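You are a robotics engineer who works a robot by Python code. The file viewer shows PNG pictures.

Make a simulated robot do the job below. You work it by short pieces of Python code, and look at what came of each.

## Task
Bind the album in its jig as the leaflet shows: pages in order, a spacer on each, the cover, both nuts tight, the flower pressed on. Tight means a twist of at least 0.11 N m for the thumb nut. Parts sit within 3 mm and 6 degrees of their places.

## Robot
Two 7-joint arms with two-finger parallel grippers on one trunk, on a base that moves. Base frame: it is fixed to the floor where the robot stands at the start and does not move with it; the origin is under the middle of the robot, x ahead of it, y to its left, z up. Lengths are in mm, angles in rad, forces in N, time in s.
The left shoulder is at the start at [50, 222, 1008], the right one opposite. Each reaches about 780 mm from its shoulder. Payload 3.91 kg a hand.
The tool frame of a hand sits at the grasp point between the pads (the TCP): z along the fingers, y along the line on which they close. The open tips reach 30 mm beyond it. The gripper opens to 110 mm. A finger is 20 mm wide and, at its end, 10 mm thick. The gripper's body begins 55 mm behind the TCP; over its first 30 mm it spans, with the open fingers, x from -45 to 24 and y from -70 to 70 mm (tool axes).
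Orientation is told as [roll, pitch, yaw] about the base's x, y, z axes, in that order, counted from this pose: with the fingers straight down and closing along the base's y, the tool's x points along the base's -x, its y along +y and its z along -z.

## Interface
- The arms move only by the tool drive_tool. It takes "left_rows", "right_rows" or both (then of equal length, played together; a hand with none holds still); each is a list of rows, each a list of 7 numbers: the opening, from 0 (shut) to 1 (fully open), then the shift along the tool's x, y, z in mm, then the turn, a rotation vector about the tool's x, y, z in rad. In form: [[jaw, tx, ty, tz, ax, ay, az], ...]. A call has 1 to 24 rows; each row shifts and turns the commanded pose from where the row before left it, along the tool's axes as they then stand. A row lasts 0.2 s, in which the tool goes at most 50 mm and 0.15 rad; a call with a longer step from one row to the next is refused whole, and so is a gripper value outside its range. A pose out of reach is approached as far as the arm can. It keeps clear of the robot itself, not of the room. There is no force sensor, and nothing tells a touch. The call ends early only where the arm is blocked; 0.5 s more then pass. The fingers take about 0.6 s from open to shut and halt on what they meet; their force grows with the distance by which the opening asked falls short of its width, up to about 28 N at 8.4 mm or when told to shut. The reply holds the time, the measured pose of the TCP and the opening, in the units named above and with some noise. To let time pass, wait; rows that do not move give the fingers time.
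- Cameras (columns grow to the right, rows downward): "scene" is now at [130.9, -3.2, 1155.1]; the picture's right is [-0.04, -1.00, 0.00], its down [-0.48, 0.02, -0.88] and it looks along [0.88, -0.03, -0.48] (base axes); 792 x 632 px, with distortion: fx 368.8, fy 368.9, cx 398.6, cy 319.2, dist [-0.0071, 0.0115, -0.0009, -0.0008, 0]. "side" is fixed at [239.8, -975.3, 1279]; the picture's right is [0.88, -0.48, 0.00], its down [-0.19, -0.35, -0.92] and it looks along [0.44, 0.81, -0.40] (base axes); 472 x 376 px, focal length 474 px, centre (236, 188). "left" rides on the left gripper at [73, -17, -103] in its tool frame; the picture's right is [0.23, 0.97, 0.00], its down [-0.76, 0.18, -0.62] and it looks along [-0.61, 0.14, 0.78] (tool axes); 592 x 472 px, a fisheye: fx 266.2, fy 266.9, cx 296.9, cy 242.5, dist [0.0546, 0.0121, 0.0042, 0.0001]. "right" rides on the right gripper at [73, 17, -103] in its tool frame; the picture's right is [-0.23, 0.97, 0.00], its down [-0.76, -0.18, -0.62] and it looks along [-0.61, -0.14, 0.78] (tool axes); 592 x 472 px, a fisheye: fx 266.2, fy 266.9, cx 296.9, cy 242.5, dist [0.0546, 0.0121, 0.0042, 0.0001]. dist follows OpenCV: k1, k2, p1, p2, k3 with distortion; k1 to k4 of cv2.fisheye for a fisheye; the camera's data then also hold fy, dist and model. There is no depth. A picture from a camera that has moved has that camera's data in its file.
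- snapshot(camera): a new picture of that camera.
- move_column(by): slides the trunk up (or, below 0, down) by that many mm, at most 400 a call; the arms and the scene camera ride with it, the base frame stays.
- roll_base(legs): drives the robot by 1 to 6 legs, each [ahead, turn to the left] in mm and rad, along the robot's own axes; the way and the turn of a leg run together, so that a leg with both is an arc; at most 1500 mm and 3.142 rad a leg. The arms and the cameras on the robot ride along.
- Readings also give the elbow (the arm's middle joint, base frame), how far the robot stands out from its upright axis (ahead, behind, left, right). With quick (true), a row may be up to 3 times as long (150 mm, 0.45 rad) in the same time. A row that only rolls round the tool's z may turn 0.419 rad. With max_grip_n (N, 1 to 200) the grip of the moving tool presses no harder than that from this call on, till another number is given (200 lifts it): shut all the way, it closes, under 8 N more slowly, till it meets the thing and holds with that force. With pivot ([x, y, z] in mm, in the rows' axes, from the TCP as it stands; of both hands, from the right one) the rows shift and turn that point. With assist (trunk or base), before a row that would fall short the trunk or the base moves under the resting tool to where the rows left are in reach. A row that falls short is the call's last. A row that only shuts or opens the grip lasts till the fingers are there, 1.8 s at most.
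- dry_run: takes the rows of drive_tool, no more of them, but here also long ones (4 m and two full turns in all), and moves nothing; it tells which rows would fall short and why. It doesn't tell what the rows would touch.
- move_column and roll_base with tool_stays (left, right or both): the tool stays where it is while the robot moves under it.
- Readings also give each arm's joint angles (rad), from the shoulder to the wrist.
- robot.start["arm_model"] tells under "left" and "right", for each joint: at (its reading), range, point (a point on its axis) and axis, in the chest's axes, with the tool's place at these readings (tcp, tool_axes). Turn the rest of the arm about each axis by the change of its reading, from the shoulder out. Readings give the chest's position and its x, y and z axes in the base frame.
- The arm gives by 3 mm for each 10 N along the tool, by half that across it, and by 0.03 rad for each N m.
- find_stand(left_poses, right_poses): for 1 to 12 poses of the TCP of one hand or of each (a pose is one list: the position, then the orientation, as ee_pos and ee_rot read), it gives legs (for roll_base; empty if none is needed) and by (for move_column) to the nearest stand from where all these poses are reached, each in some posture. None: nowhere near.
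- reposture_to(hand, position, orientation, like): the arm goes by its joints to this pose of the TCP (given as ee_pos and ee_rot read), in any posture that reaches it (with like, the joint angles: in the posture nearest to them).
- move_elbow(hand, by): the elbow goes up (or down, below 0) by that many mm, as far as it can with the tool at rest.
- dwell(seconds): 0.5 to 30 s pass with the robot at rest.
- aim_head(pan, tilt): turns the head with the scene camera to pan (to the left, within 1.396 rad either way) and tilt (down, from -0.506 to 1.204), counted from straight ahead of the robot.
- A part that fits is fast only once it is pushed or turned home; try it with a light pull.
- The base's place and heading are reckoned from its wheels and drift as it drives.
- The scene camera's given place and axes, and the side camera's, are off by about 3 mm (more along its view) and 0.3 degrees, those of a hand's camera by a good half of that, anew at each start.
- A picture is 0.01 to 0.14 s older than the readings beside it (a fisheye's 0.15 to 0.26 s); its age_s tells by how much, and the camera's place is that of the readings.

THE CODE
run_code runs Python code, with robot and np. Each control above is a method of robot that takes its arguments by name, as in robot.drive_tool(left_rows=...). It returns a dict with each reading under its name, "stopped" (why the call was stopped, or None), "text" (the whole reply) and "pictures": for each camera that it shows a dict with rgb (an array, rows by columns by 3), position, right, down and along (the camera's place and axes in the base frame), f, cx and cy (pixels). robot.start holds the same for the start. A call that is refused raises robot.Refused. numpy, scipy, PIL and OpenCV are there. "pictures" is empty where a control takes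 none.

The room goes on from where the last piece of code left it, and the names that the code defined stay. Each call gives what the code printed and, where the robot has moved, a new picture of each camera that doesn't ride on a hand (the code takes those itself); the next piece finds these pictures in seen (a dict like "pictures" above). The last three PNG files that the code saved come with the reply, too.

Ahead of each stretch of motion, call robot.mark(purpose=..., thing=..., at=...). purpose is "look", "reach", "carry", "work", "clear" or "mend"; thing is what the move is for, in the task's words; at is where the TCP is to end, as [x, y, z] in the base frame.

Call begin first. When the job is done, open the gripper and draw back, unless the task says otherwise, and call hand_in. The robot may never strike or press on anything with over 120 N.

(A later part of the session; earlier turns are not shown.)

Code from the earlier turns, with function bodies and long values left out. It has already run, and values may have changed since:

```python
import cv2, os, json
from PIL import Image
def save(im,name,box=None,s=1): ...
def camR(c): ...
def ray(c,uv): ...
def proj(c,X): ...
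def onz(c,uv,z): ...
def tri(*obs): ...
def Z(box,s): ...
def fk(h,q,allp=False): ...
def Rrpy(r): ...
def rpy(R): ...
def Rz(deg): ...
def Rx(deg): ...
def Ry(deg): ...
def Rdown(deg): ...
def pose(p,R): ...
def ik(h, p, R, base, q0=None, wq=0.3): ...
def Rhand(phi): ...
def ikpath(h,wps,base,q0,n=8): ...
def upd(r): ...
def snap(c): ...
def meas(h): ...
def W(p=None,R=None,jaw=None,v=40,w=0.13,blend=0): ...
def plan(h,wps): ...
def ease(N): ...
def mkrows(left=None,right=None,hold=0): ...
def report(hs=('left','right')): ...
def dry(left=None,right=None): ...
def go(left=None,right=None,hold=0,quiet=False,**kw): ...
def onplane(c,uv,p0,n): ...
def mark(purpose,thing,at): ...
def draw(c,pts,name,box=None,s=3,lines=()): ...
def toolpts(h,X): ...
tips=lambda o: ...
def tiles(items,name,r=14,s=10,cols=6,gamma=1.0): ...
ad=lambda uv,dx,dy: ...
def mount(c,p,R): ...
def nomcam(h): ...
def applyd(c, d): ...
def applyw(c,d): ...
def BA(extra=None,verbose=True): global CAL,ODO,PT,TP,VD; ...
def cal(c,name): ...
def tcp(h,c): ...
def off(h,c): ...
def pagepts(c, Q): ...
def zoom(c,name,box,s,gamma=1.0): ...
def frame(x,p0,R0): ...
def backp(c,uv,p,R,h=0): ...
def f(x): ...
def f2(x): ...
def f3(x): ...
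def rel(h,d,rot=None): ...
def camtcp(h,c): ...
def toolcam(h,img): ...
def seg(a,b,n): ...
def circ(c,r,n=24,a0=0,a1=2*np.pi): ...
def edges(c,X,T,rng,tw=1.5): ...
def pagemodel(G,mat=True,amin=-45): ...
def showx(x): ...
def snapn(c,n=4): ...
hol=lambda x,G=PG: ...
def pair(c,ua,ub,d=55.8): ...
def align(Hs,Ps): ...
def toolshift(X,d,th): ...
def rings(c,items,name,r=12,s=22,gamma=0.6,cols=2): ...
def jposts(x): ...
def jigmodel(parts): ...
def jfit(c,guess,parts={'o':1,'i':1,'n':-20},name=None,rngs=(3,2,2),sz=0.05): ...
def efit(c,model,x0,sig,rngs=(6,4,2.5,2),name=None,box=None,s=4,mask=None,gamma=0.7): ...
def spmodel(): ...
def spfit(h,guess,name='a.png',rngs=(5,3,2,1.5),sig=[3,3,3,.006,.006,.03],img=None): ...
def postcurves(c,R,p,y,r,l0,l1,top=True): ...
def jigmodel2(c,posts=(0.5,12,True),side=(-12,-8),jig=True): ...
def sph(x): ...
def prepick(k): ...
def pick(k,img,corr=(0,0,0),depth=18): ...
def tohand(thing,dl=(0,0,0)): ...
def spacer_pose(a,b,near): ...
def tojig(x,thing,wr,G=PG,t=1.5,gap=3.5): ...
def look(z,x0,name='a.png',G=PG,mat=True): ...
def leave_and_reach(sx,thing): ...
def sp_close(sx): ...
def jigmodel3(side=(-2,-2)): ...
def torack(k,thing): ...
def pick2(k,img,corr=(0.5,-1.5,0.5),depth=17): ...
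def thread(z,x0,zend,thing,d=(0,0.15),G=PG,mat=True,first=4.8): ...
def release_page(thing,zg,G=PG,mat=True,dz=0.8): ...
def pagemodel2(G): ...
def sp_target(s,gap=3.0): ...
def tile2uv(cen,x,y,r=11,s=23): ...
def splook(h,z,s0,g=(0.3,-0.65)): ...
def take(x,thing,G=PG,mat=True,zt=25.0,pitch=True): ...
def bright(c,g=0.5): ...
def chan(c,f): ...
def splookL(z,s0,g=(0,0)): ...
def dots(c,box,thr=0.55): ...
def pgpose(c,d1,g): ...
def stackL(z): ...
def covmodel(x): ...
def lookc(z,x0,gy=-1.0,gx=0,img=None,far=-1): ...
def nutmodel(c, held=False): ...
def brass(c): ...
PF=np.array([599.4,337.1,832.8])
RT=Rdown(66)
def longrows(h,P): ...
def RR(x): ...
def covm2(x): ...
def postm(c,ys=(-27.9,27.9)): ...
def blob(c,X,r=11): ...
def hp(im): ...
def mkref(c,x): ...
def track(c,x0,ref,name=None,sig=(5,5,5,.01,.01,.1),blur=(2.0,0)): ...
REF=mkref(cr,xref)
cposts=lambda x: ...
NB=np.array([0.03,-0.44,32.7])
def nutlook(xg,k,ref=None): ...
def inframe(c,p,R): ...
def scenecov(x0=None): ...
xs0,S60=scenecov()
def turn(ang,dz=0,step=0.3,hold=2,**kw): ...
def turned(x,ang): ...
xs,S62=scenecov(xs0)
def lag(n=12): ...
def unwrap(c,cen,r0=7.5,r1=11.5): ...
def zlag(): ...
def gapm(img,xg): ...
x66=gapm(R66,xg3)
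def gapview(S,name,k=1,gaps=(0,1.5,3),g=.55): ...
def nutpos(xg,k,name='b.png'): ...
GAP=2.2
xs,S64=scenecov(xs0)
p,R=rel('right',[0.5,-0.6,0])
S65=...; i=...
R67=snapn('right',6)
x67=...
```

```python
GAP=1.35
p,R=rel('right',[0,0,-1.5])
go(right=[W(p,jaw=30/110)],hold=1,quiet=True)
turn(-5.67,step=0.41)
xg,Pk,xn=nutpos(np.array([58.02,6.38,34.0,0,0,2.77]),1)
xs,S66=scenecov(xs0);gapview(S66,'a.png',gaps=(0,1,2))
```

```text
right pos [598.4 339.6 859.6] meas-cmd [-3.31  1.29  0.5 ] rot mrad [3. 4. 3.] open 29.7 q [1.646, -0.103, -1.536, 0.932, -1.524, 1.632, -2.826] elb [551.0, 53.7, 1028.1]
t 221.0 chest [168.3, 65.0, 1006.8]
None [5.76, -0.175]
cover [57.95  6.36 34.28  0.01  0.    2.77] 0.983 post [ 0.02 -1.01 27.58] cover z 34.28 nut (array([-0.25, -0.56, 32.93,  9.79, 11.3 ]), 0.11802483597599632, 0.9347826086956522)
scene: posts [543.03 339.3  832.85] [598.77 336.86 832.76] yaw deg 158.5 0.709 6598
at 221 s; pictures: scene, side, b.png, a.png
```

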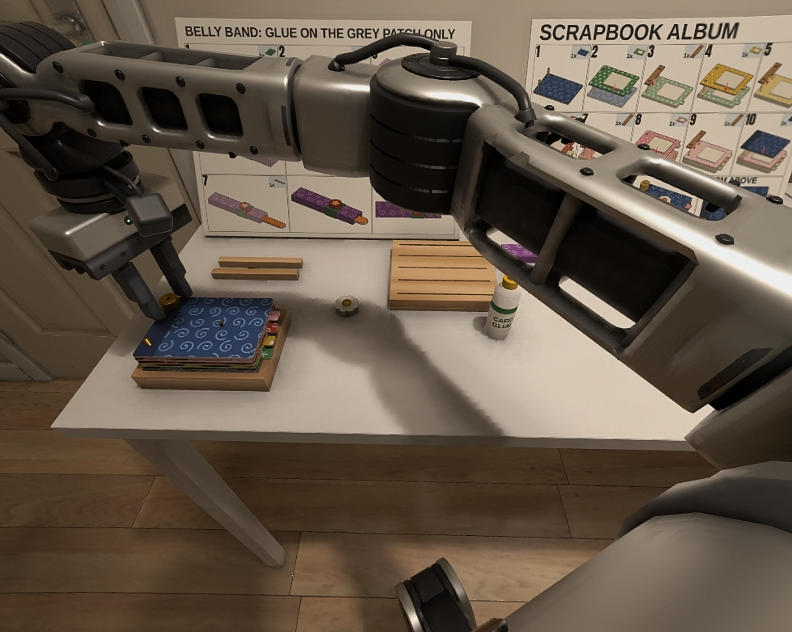

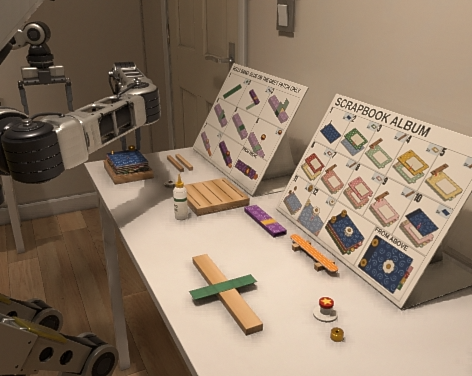

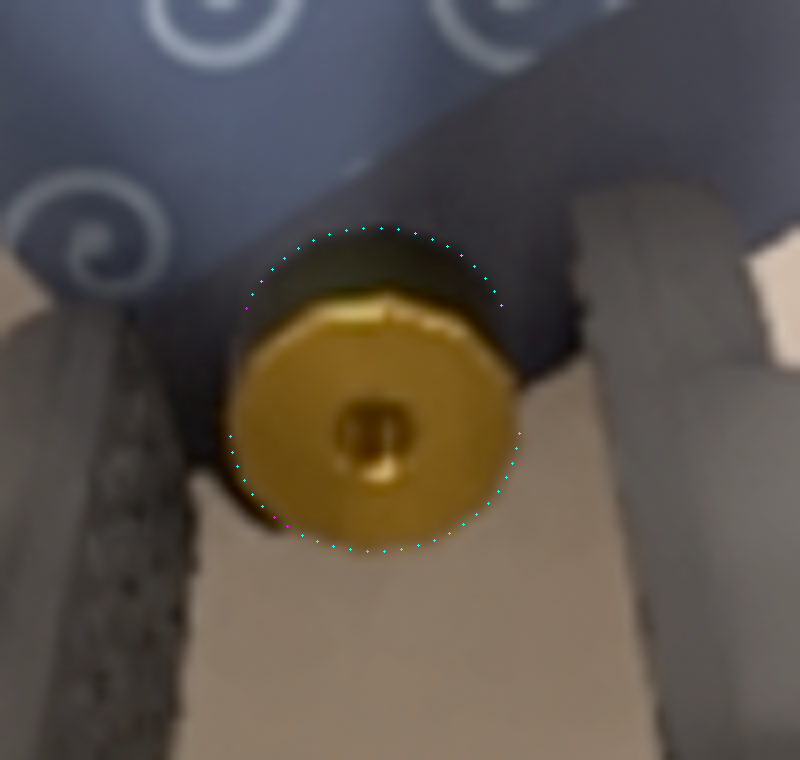

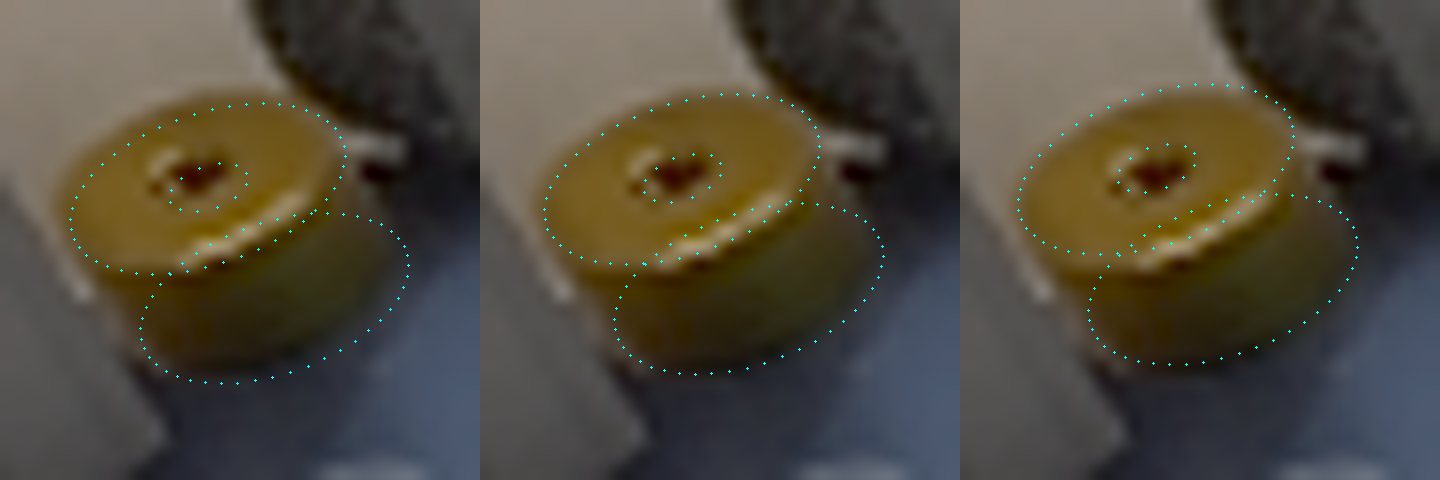

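```python
R68=snapn('right',8)
go(right=[W(jaw=0)],hold=2,max_grip_n=24)
R69=snapn('right',8);x69=gapm(R69,xg)
for i in range(2):
    turn(2.835,dz=0.9,step=0.33,hold=0)
    l=lag(1);xs,S67=scenecov(xs0)
    if abs(xs[5]-xs0[5])>0.03 or (zlag()+l[5])/2>11: break
save(S67['rgb'],'b.png',(120,260,310,400),6)
R70=snapn('right',6)
if i==1: x70=gapm(R70,x67)
```

```text
right pos [599.3 337.1 860.3] meas-cmd [-2.41 -1.21  1.2 ] rot mrad [5. 3. 1.] open 18.5 q [1.646, -0.099, -1.536, 0.937, -1.524, 1.632, -2.824] elb [552.1, 54.0, 1032.2]
t 222.2 chest [168.4, 65.0, 1006.8]
[58.62  6.48 34.17  0.01  0.    2.77] 0.983 post [ 0.69 -0.89 27.47] nut [ 0.44 -0.27 32.7 ] cover z at post 34.17
right pos [599.  336.9 859.8] meas-cmd [-2.71 -1.41  1.6 ] rot mrad [ 2. -1.  1.] open 18.5 q [1.665, -0.099, -1.576, 0.939, -1.487, 1.613, 0.014] elb [550.4, 50.6, 1035.3]
t 224.6 chest [168.2, 64.9, 1006.8]
None [2.967, -2.967]
cam-based offset [-1.3 -2.9  2.2  0.  -1.8  0.4] sd [0. 0. 0. 0. 0. 0.]
scene: posts [542.92 339.21 832.82] [598.67 336.72 832.71] yaw deg 158.55 0.716 6606
right pos [599.5 337.9 860. ] meas-cmd [-2.21 -0.41  2.7 ] rot mrad [ 3. -1. -2.] open 18.3 q [1.698, -0.101, -1.641, 0.939, -1.421, 1.576, 2.848] elb [549.0, 52.8, 1043.8]
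t 227.0 chest [168.3, 64.9, 1006.8]
None [0.175, -5.76]
cam-based offset [-2.9 -1.4  1.9  5.1  2.5 -2.9] sd [0. 0. 0. 0. 0. 0.]
scene: posts [542.75 338.76 832.81] [598.49 336.09 832.75] yaw deg 158.73 0.718 6615
[40.85 40.51 33.06 -0.03  0.    3.49] 0.103 post [ 2.03 -3.3  27.72] nut [ 0.39 -0.42 32.7 ] cover z at post 34.42
at 227 s; pictures: scene, side, b.png
```

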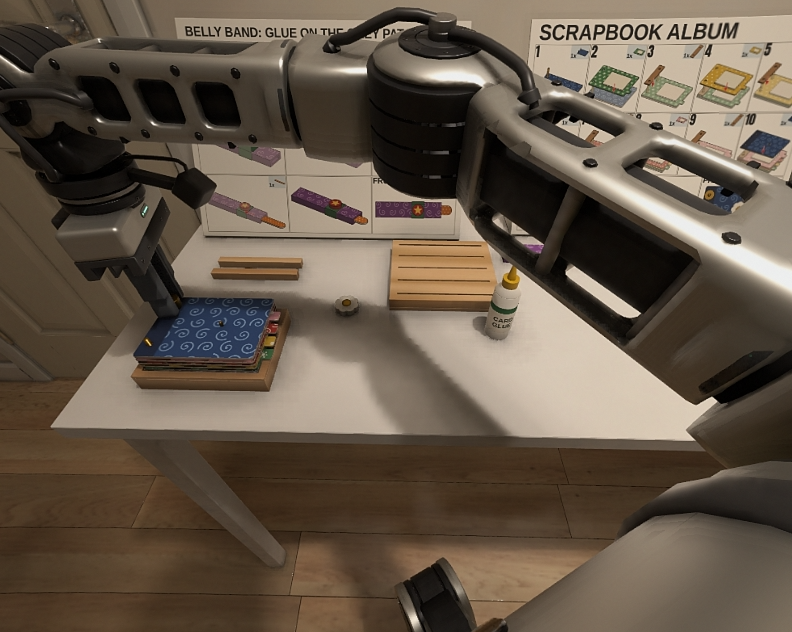

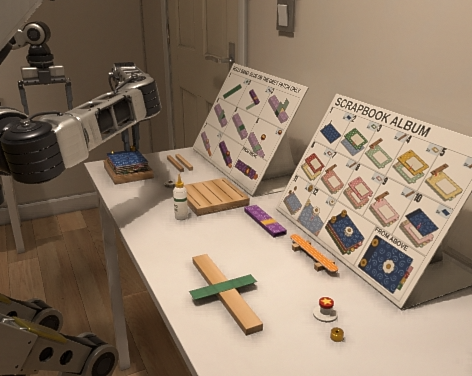

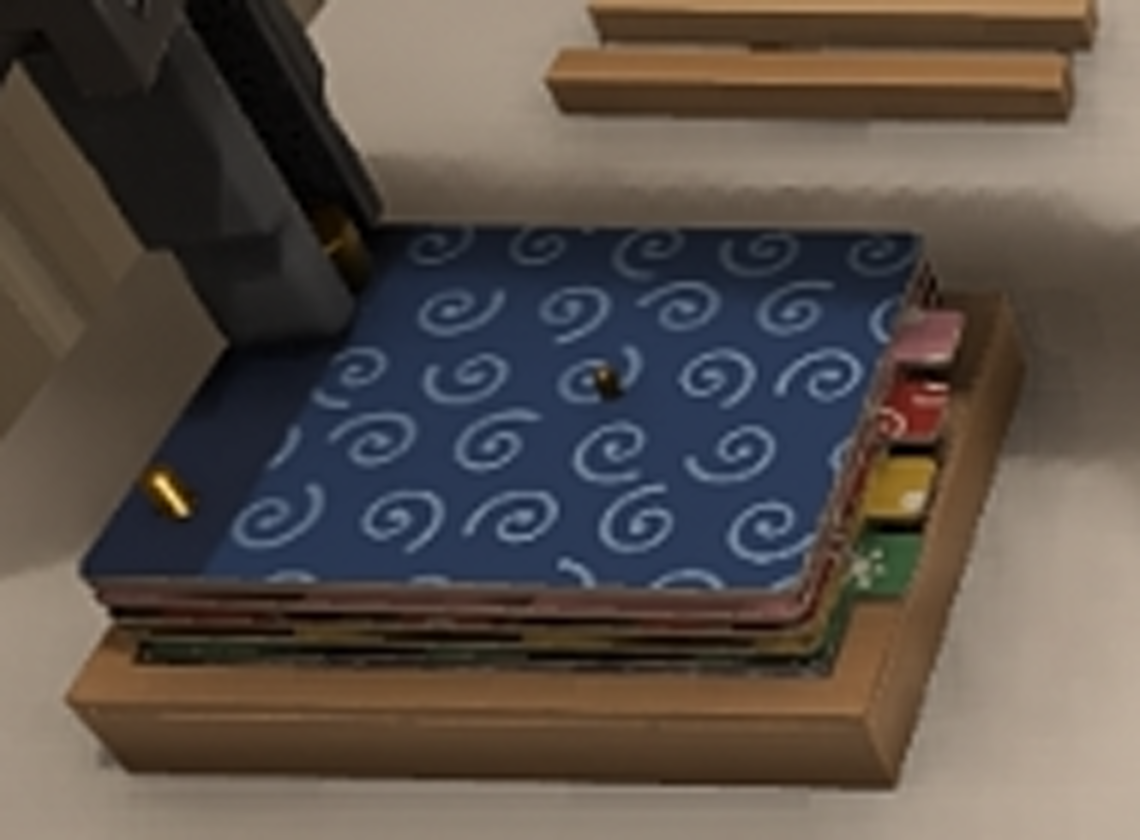

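```python
def trackbest(c,xg,k=1,da=(-0.09,-0.06,-0.03,0,0.03,0.06,0.09)):
    best=None
    for a in da:
        P=cposts(xg)[k];y=np.array(xg);y[5]+=a;y[:3]+=P-cposts(y)[k]
        r=track(c,y,REF,blur=(2.5,0))
        if best is None or r[1]>best[1]:best=r
        if r[1]>0.95:break
    return best
c=toolcam('right',R70);x70=trackbest(c,x67,da=(0,-0.04,-0.08,0.04,0.08))[0];gapm(R70,x70);print(R70.get('age_s'))
R71=snapn('right',6);gapm(R71,x70);print(R71.get('age_s'))
save(bright(R70,.7)['rgb'],'c.png',(215,100,415,245),5)
```

```text
[43.52 39.44 33.3   0.01  0.01  3.4 ] 0.984 post [ 0.95 -0.55 26.65] nut [ 0.39 -0.42 32.7 ] cover z at post 33.35
0.187
[43.52 39.44 33.29  0.01  0.01  3.4 ] 0.984 post [ 0.95 -0.55 26.65] nut [ 0.39 -0.41 32.7 ] cover z at post 33.35
0.187
at 227 s; pictures: c.png
```

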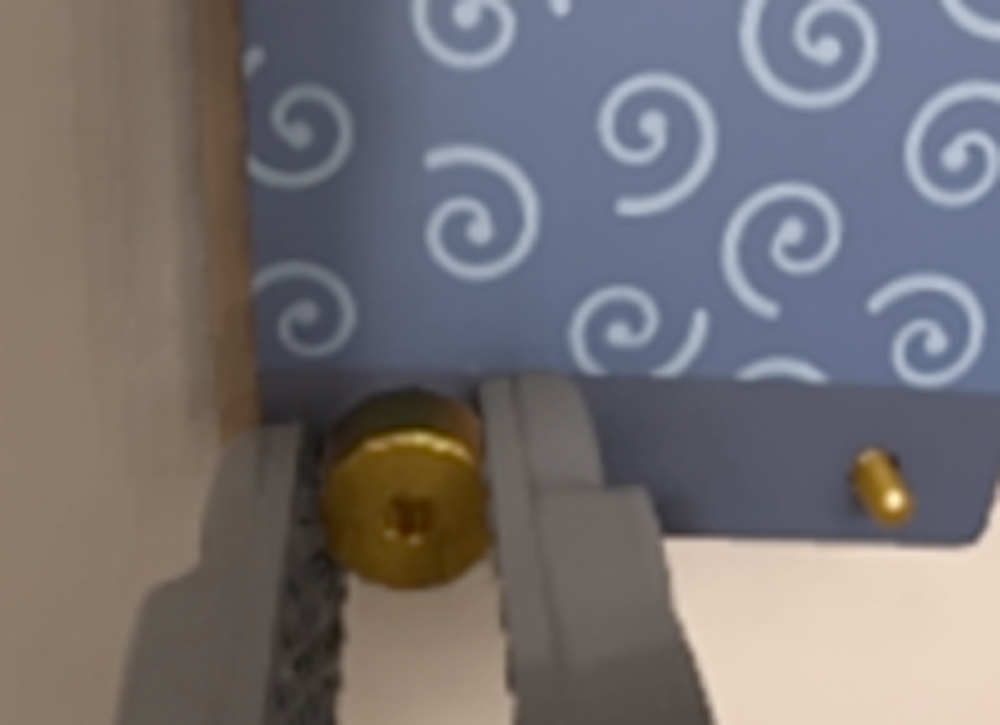

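```python
GAP=0.7
p,R=rel('right',[0,0,-1.7])
go(right=[W(p,jaw=30/110)],hold=1,quiet=True)
turn(-5.67,step=0.41)
xg,Pk,xn=nutpos(np.array([58.02,6.38,34.0,0,0,2.77]),1)
xs,S68=scenecov(xs0);gapview(S68,'a.png',gaps=(0,0.7,1.4))
```

```text
right pos [598.8 337.9 859.9] meas-cmd [-2.91 -0.41  0.9 ] rot mrad [-3.  0.  5.] open 30.4 q [1.648, -0.108, -1.539, 0.925, -1.524, 1.639, -2.831] elb [551.4, 56.8, 1031.3]
t 231.1 chest [168.3, 65.0, 1006.8]
None [5.76, -0.175]
cover [58.61  6.73 34.46  0.   -0.    2.78] 0.983 post [ 0.77 -1.12 27.53] cover z 34.23 nut (array([ 0.48, -0.6 , 33.53,  9.8 , 11.3 ]), 0.11123963375892469, 0.9565217391304348)
scene: posts [542.8  338.67 832.83] [598.54 336.   832.76] yaw deg 158.74 0.711 6604
at 231 s; pictures: scene, side, b.png, a.png
```

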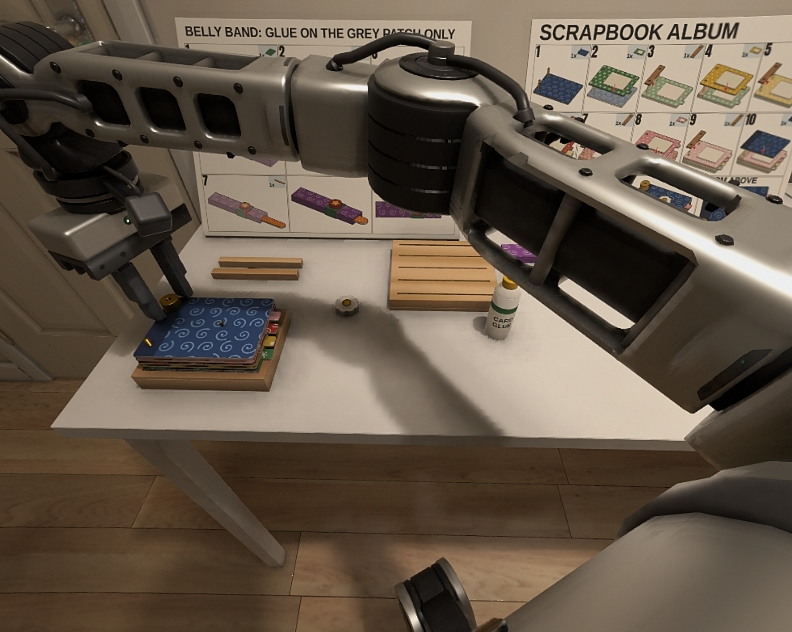

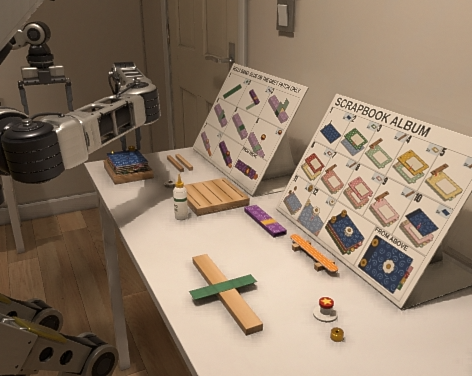

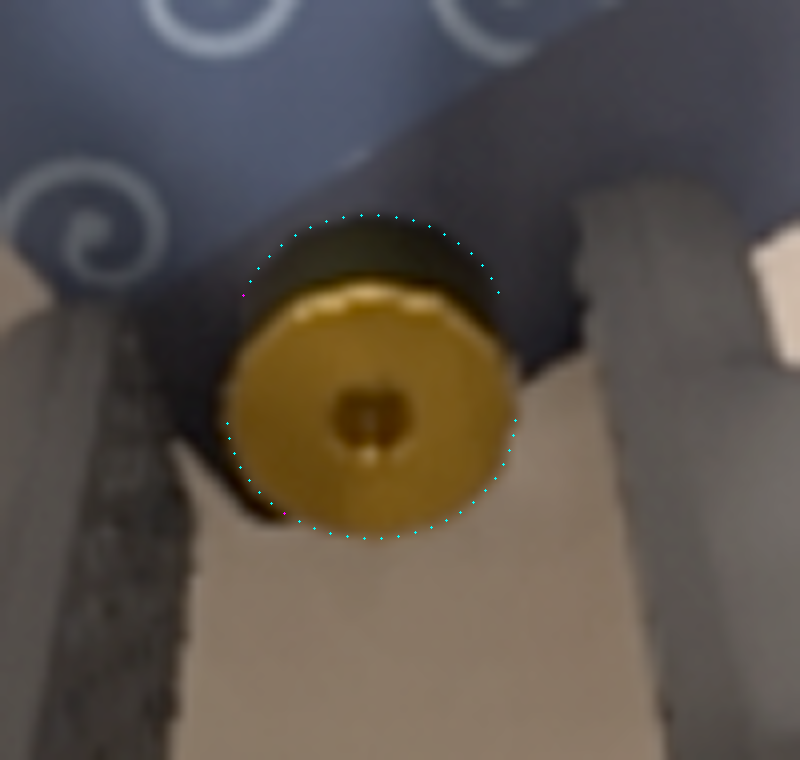

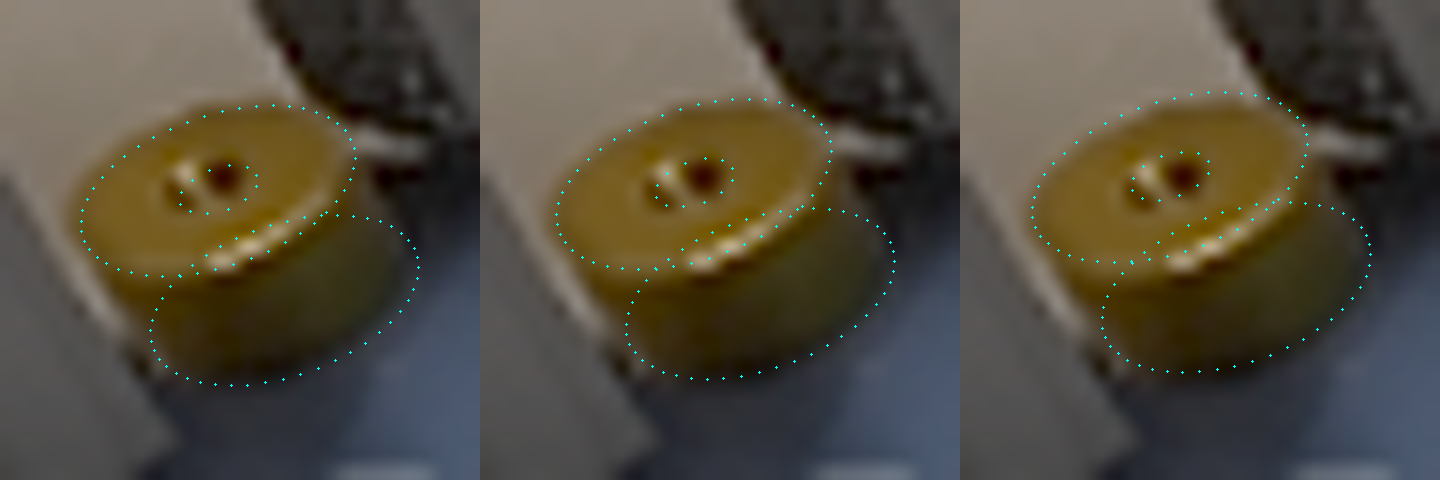

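```python
p,R=rel('right',[0.3,0,0.5])
go(right=[W(p,jaw=0)],hold=2,max_grip_n=24)
R72=snapn('right',8);x72=gapm(R72,xg)
for i in range(4):
    turn(1.4175,dz=0.45,step=0.3,hold=0)
    l=lag(1);xs,S69=scenecov(xs0)
    if abs(xs[5]-xs0[5])>0.03 or (zlag()+l[5])/2>9: break
save(S69['rgb'],'b.png',(120,260,310,400),6)
R73=snapn('right',6);save(bright(R73,.7)['rgb'],'c.png',(215,100,415,245),5)
if i==3: x73=trackbest(toolcam('right',R73),x70,da=(0,0.04,-0.04,0.08))[0];gapm(R73,x73)
```

```text
right pos [600.2 337.6 861. ] meas-cmd [-1.38 -0.44  2.5 ] rot mrad [2. 0. 4.] open 19.1 q [1.646, -0.101, -1.538, 0.934, -1.524, 1.632, -2.827] elb [554.4, 53.2, 1033.6]
t 232.3 chest [168.4, 65.0, 1006.8]
[58.6   6.92 34.37  0.01  0.    2.78] 0.983 post [ 0.73 -0.89 27.67] nut [ 0.99 -0.16 32.7 ] cover z at post 34.37
right pos [600.3 337.1 860.8] meas-cmd [-1.28 -0.94  2.75] rot mrad [ 0. -3. -3.] open 19.1 q [1.656, -0.101, -1.557, 0.937, -1.51, 1.623, -1.4] elb [549.8, 52.2, 1035.3]
t 233.9 chest [168.2, 64.9, 1006.8]
None [4.363, -1.571]
cam-based offset [-0.7 -0.1  2.6  3.6 -7.2 -3.9] sd [0. 0. 0. 0. 0. 0.]
scene: posts [542.83 338.89 832.8 ] [598.56 336.28 832.68] yaw deg 158.68 0.689 6585
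right pos [600.  337.1 860.5] meas-cmd [-1.58 -0.94  2.9 ] rot mrad [-1.  1.  4.] open 19.1 q [1.665, -0.105, -1.576, 0.93, -1.485, 1.616, 0.007] elb [551.0, 54.8, 1035.8]
t 235.4 chest [168.0, 64.7, 1006.8]
None [2.967, -2.967]
cam-based offset [-1.  -1.6  2.7 -2.  -1.6  5.4] sd [0. 0. 0. 0. 0. 0.]
scene: posts [543.15 339.23 832.81] [598.89 336.65 832.69] yaw deg 158.65 0.713 6606
right pos [599.7 338.  860.6] meas-cmd [-1.88 -0.04  3.45] rot mrad [-5.  4. -0.] open 19.1 q [1.679, -0.112, -1.604, 0.918, -1.454, 1.606, 1.421] elb [550.4, 53.1, 1040.6]
t 236.9 chest [168.1, 64.7, 1006.8]
None [1.571, -4.363]
cam-based offset [-2.  -1.1  3.2 -7.   5.7 -0.3] sd [0. 0. 0. 0. 0. 0.]
scene: posts [543.19 339.45 832.72] [598.93 337.03 832.54] yaw deg 158.49 0.683 6553
right pos [598.3 337.  857.7] meas-cmd [-3.28 -1.04  1.  ] rot mrad [ 5. -2.  2.] open 18.3 q [1.698, -0.098, -1.642, 0.944, -1.419, 1.573, 2.845] elb [550.2, 50.6, 1041.6]
t 238.4 chest [168.2, 64.9, 1006.8]
None [0.175, -5.76]
cam-based offset [-1.8 -1.4  3.2  7.  -0.4  2.2] sd [0. 0. 0. 0. 0. 0.]
scene: posts [542.71 339.29 832.74] [598.45 336.57 832.64] yaw deg 158.79 0.717 6622
[40.72 41.58 33.13  0.    0.01  3.44] 0.985 post [ 0.03 -0.37 26.83] nut [ 0.15 -0.19 32.7 ] cover z at post 33.53
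at 238 s; pictures: scene, side, b.png, c.png
```

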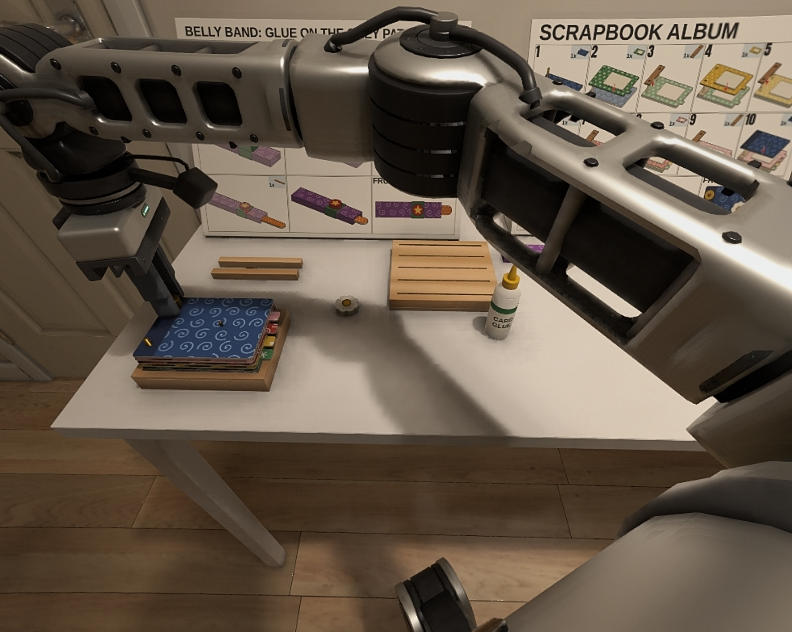

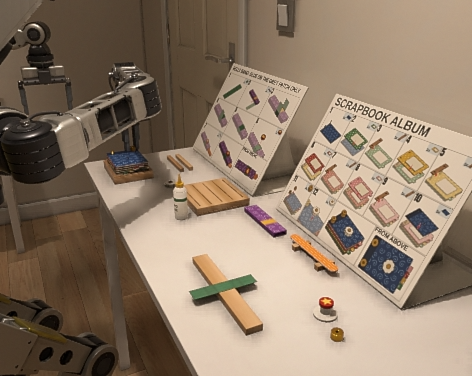

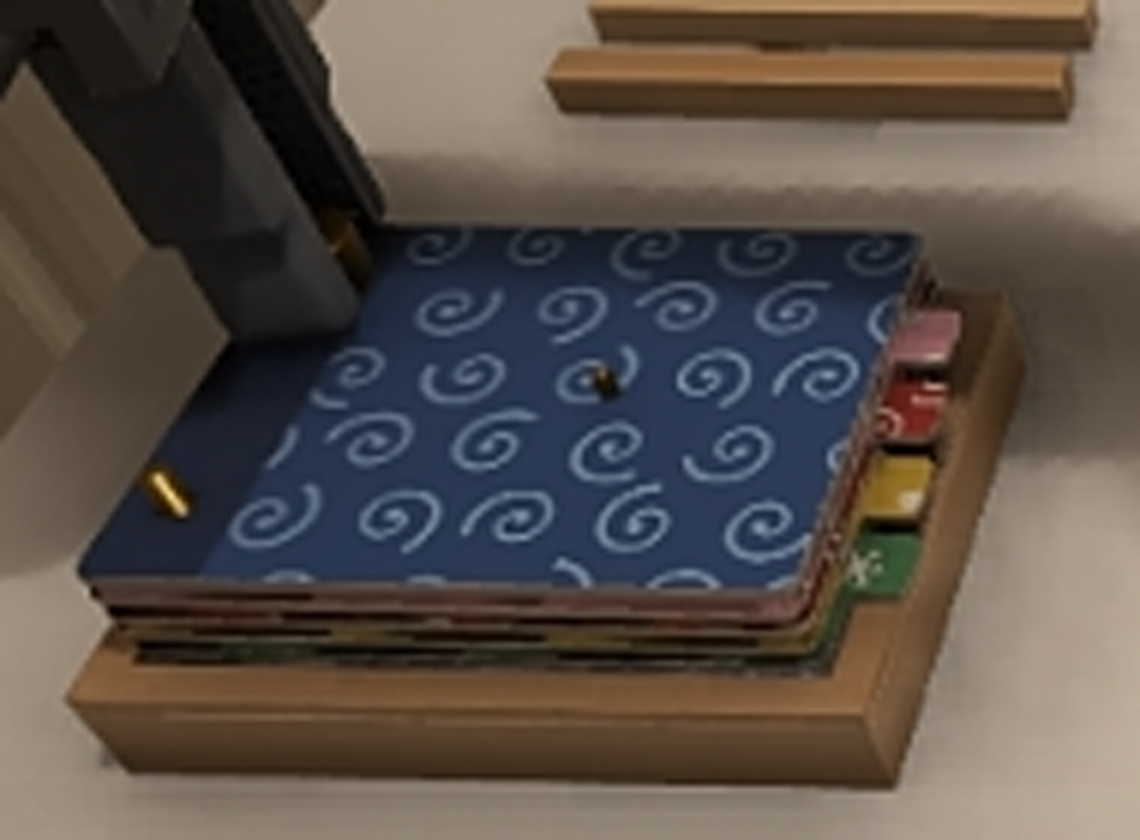

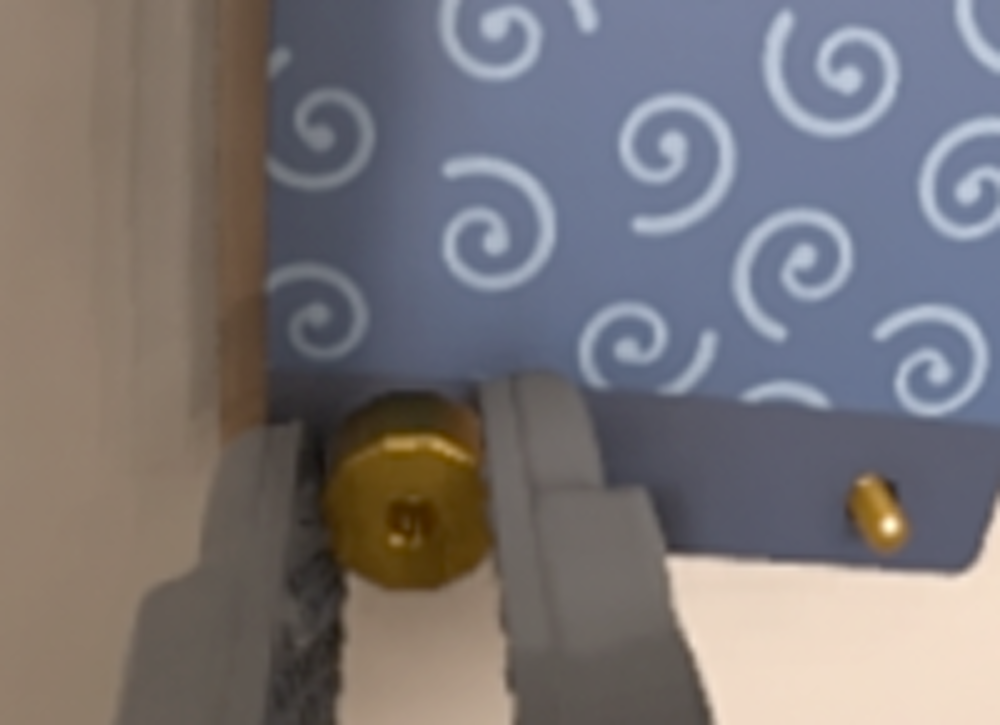

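```python
GAP=0.0
p,R=rel('right',[0,0,-1.8])
go(right=[W(p,jaw=30/110)],hold=1,quiet=True)
turn(-5.67,step=0.41)
xg,Pk,xn=nutpos(np.array([58.02,6.38,34.0,0,0,2.77]),1)
R74=snapn('right',8)
xs,S70=scenecov(xs0);gapview(S70,'a.png',gaps=(-0.7,0,0.7))
```

```text
right pos [600.7 338.5 859.5] meas-cmd [-0.88  0.46  1.  ] rot mrad [4. 2. 5.] open 30.0 q [1.646, -0.103, -1.538, 0.93, -1.524, 1.632, -2.831] elb [551.5, 51.8, 1030.6]
t 242.5 chest [168.3, 65.0, 1006.8]
None [5.76, -0.175]
cover [58.6   7.83 33.94  0.01  0.    2.78] 0.983 post [ 0.72  0.   27.33] cover z 34.03 nut (array([ 0.47,  0.23, 34.03,  9.81, 11.3 ]), 0.09255590460704566, 0.9782608695652174)
scene: posts [542.78 339.26 832.76] [598.51 336.55 832.67] yaw deg 158.78 0.712 6616
at 243 s; pictures: scene, side, b.png, a.png
```

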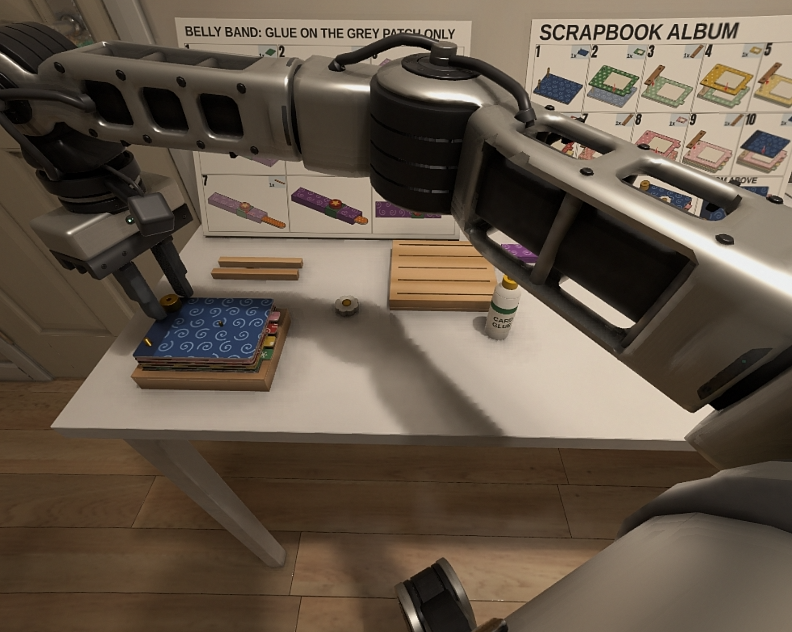

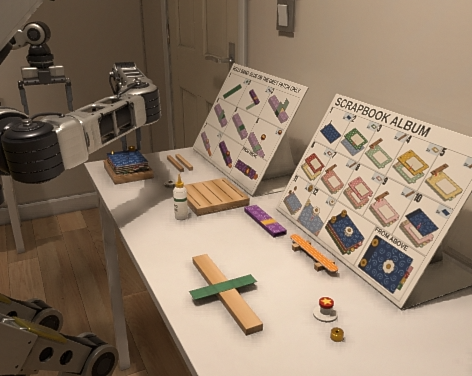

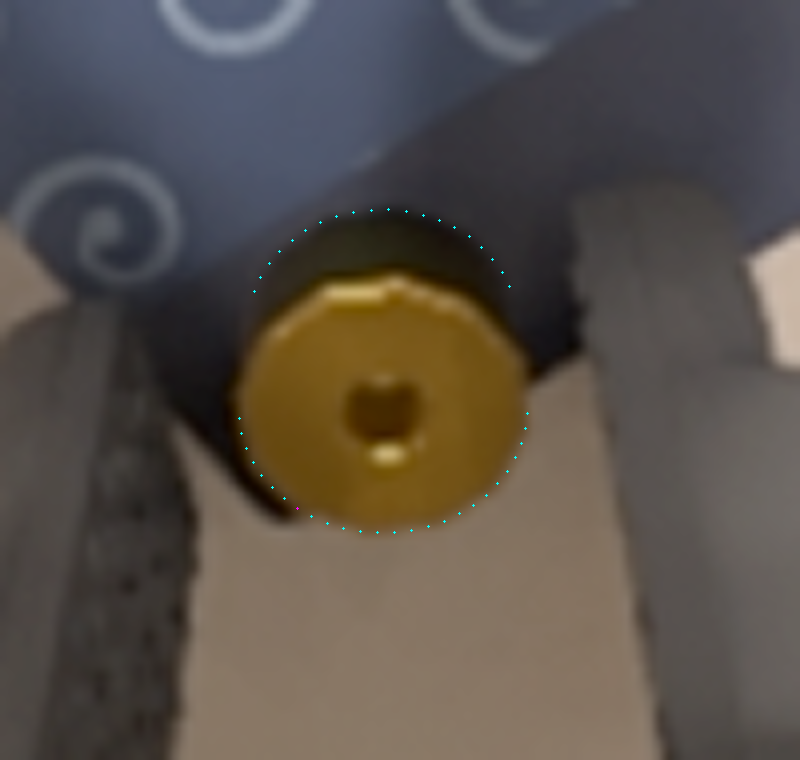

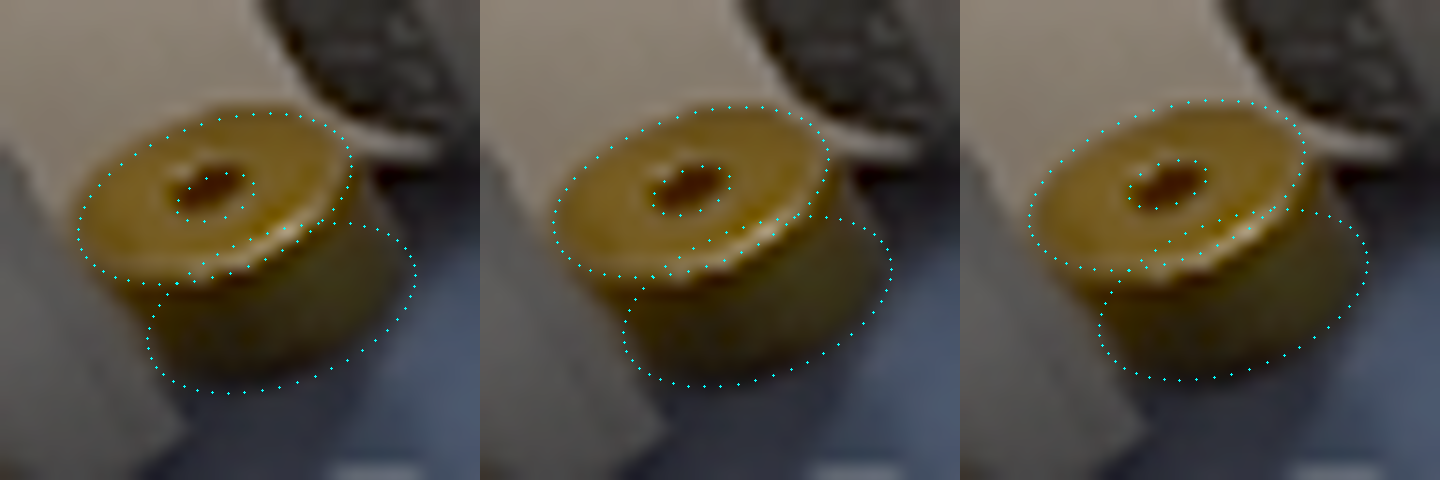

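```python
p,R=rel('right',[0.2,0.2,0.8])
go(right=[W(p,jaw=0)],hold=2,max_grip_n=24)
R75=snapn('right',8);x75=gapm(R75,xg)
def nutin(img=None):
    c=toolcam('right',snapn('right',4) if img is None else img);return efit(c,nutmodel(c,True),[*NB,9.8,11.3],[3,3,.01,.3,.05],rngs=(3,2,1.5))[0][:2]
tot=0
for i in range(4):
    turn(0.7,dz=0.2,step=0.3,hold=0);tot+=0.7
    l=lag(1);xs,S71=scenecov(xs0);print('nut in hand',nutin())
    if abs(xs[5]-xs0[5])>0.03 or (zlag()+l[5])/2>8: break
save(S71['rgb'],'b.png',(120,260,310,400),6)
R76=snapn('right',6);save(bright(R76,.7)['rgb'],'c.png',(215,100,415,245),5)
```

```text
right pos [600.1 337.3 858.8] meas-cmd [-1.22 -0.64  1.1 ] rot mrad [5. 1. 3.] open 18.8 q [1.644, -0.098, -1.538, 0.942, -1.524, 1.63, -2.822] elb [553.7, 51.0, 1030.1]
t 243.7 chest [168.3, 65.0, 1006.8]
[57.74  7.08 33.24  0.01  0.    2.78] 0.983 post [-0.16 -0.59 26.69] nut [-0.02 -0.22 32.7 ] cover z at post 33.39
right pos [598.5 335.8 859.2] meas-cmd [-2.82 -2.14  1.7 ] rot mrad [ 2. -4.  7.] open 17.8 q [1.649, -0.098, -1.548, 0.948, -1.518, 1.627, -2.122] elb [552.4, 52.2, 1030.5]
t 244.9 chest [168.3, 64.9, 1006.8]
None [5.061, -0.873]
cam-based offset [-3.1 -1.5  2.1  3.7 -3.9  7.6] sd [0. 0. 0. 0. 0. 0.]
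scene: posts [542.83 339.27 832.71] [598.56 336.53 832.59] yaw deg 158.81 0.689 6614
nut in hand [-1.01 -0.3 ]
right pos [598.6 336.6 858.7] meas-cmd [-2.72 -1.34  1.4 ] rot mrad [3. 3. 7.] open 19.1 q [1.651, -0.101, -1.555, 0.934, -1.506, 1.623, -1.431] elb [549.3, 52.5, 1032.0]
t 246.0 chest [168.1, 64.9, 1006.8]
None [4.363, -1.571]
cam-based offset [-2.2 -0.7  1.7  3.3 -0.2  9.8] sd [0. 0. 0. 0. 0. 0.]
scene: posts [542.85 339.28 832.66] [598.58 336.5  832.51] yaw deg 158.86 0.693 6566
nut in hand [-0.82 -0.39]
at 246 s; pictures: scene, side, b.png, c.png
```

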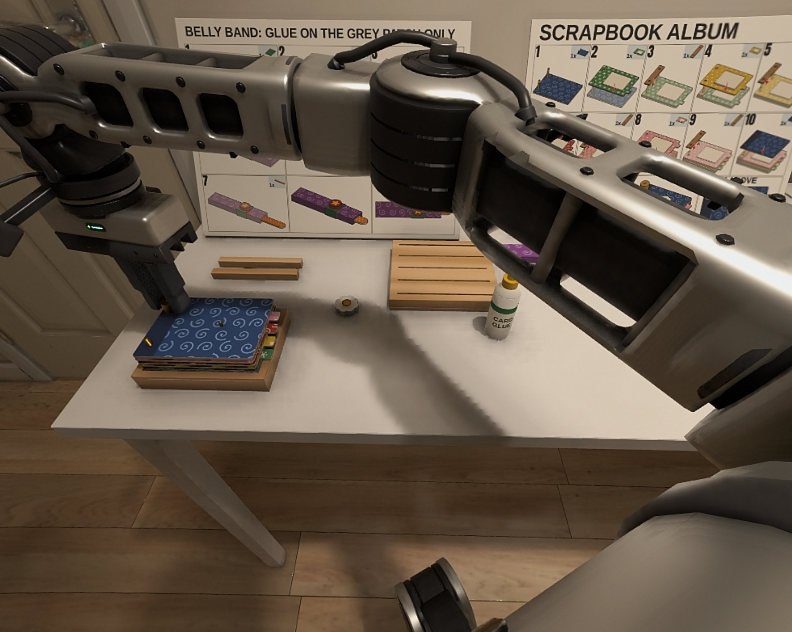

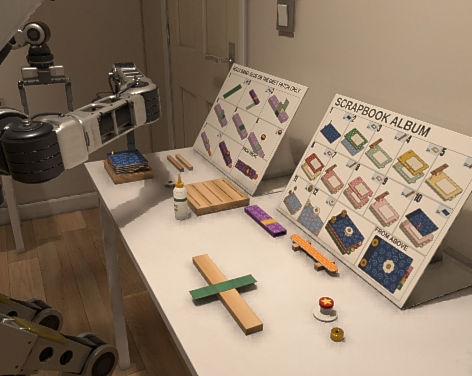

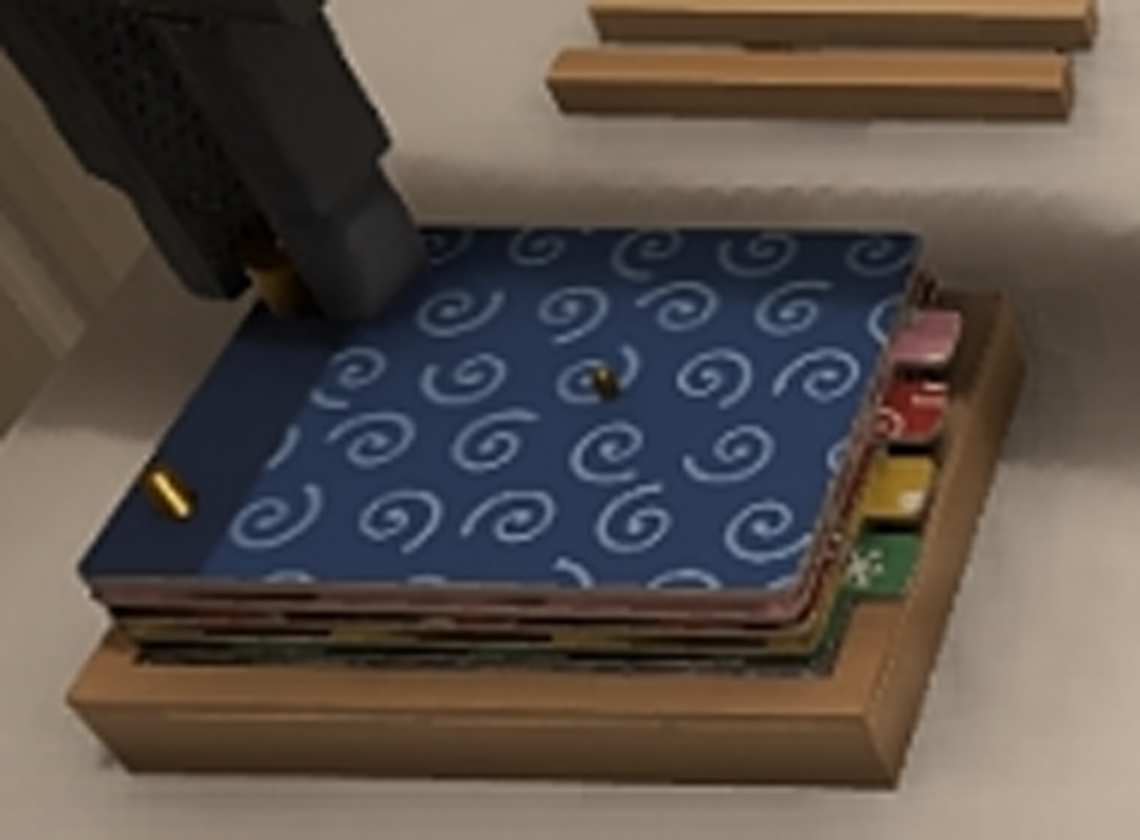

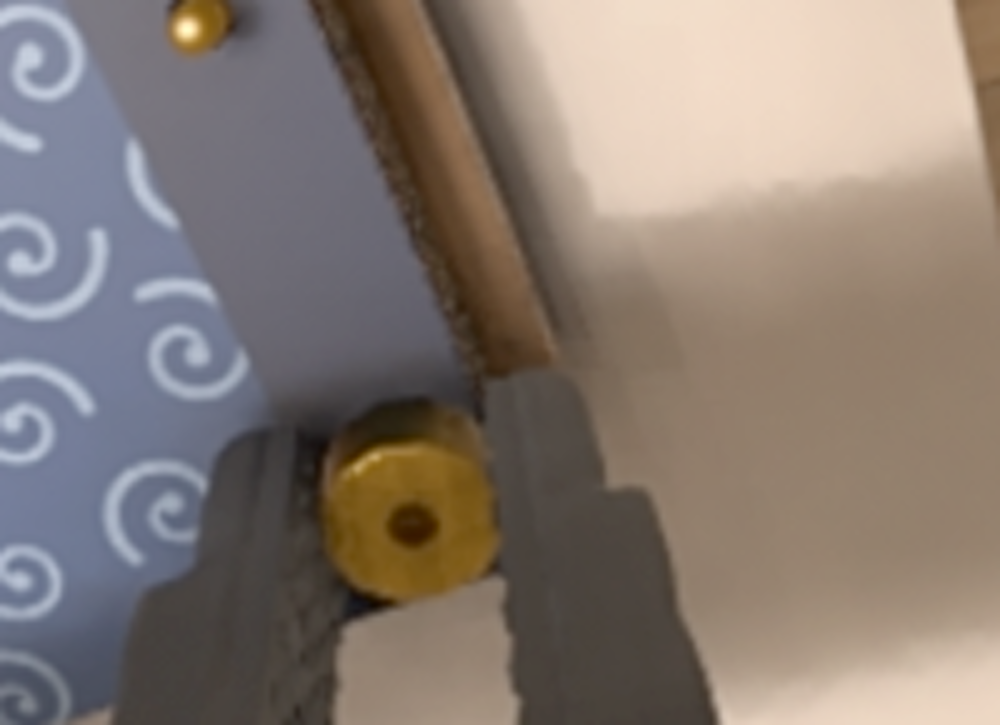

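```python
PT['nut2']=np.array([651.7,-536.2,791.]);RN2=Rdown(-105)
p,R=rel('right',[0,0,-1.0])
p0=p.copy()
mark('clear','thumb nut',p0+[0,0,70])
go(right=[W(p,jaw=32/110)],hold=1,quiet=True)
wr=[W(p0+[0,0,72],v=30,blend=35),W([670,-40,935],Rdown(-55),jaw=40/110,v=48,blend=90),W([654,-505,925],RN2,v=48,blend=45),W([651.7,-536.2,846],v=28)]
rows,end=mkrows(None,wr);seq=[(e[0],e[1]) for e in end['right']];print(len(seq))
txt=robot.dry_run(right_rows=longrows('right',seq[1::2]+[seq[-1],(np.array([651.7,-536.2,811]),RN2)]))['text'];print(txt)
if txt.startswith('every row'):
    mark('reach','thumb nut',[651.7,-536.2,812])
    go(right=wr,hold=2)
    R80=snapn('right',8);cr=toolcam('right',R80);save(R80['rgb'],'b.png',None,2)
    pm,Rm_=meas('right');zb=pm[2]-779.0;n0=Rm_.T@(PT['nut2']-pm)
    xn=efit(cr,nutmodel(cr),[n0[0],n0[1],zb,9.78,11.2],[4,4,.01,.5,.5],rngs=(7,5,3,2,1.5),name='a.png',s=12);print(xn);xn=xn[0]
    S=snapn('scene');save(S['rgb'],'c.png',(120,280,310,400),6)
```

```text
25
every row is in reach
right pos [ 650.8 -537.7  843.5] meas-cmd [-0.9 -1.5 -2.5] rot mrad [0. 1. 7.] open 39.9 q [1.527, 1.756, -1.412, 0.888, -1.637, 1.669, -1.751] elb [397.9, -397.7, 1010.2]
t 252.6 chest [168.8, 63.4, 1003.9]
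(array([ 3.2 ,  2.35, 64.5 ,  9.72, 11.13]), 0.09039500711951921, 1.0)
at 253 s; pictures: scene, side, b.png, a.png, c.png
```

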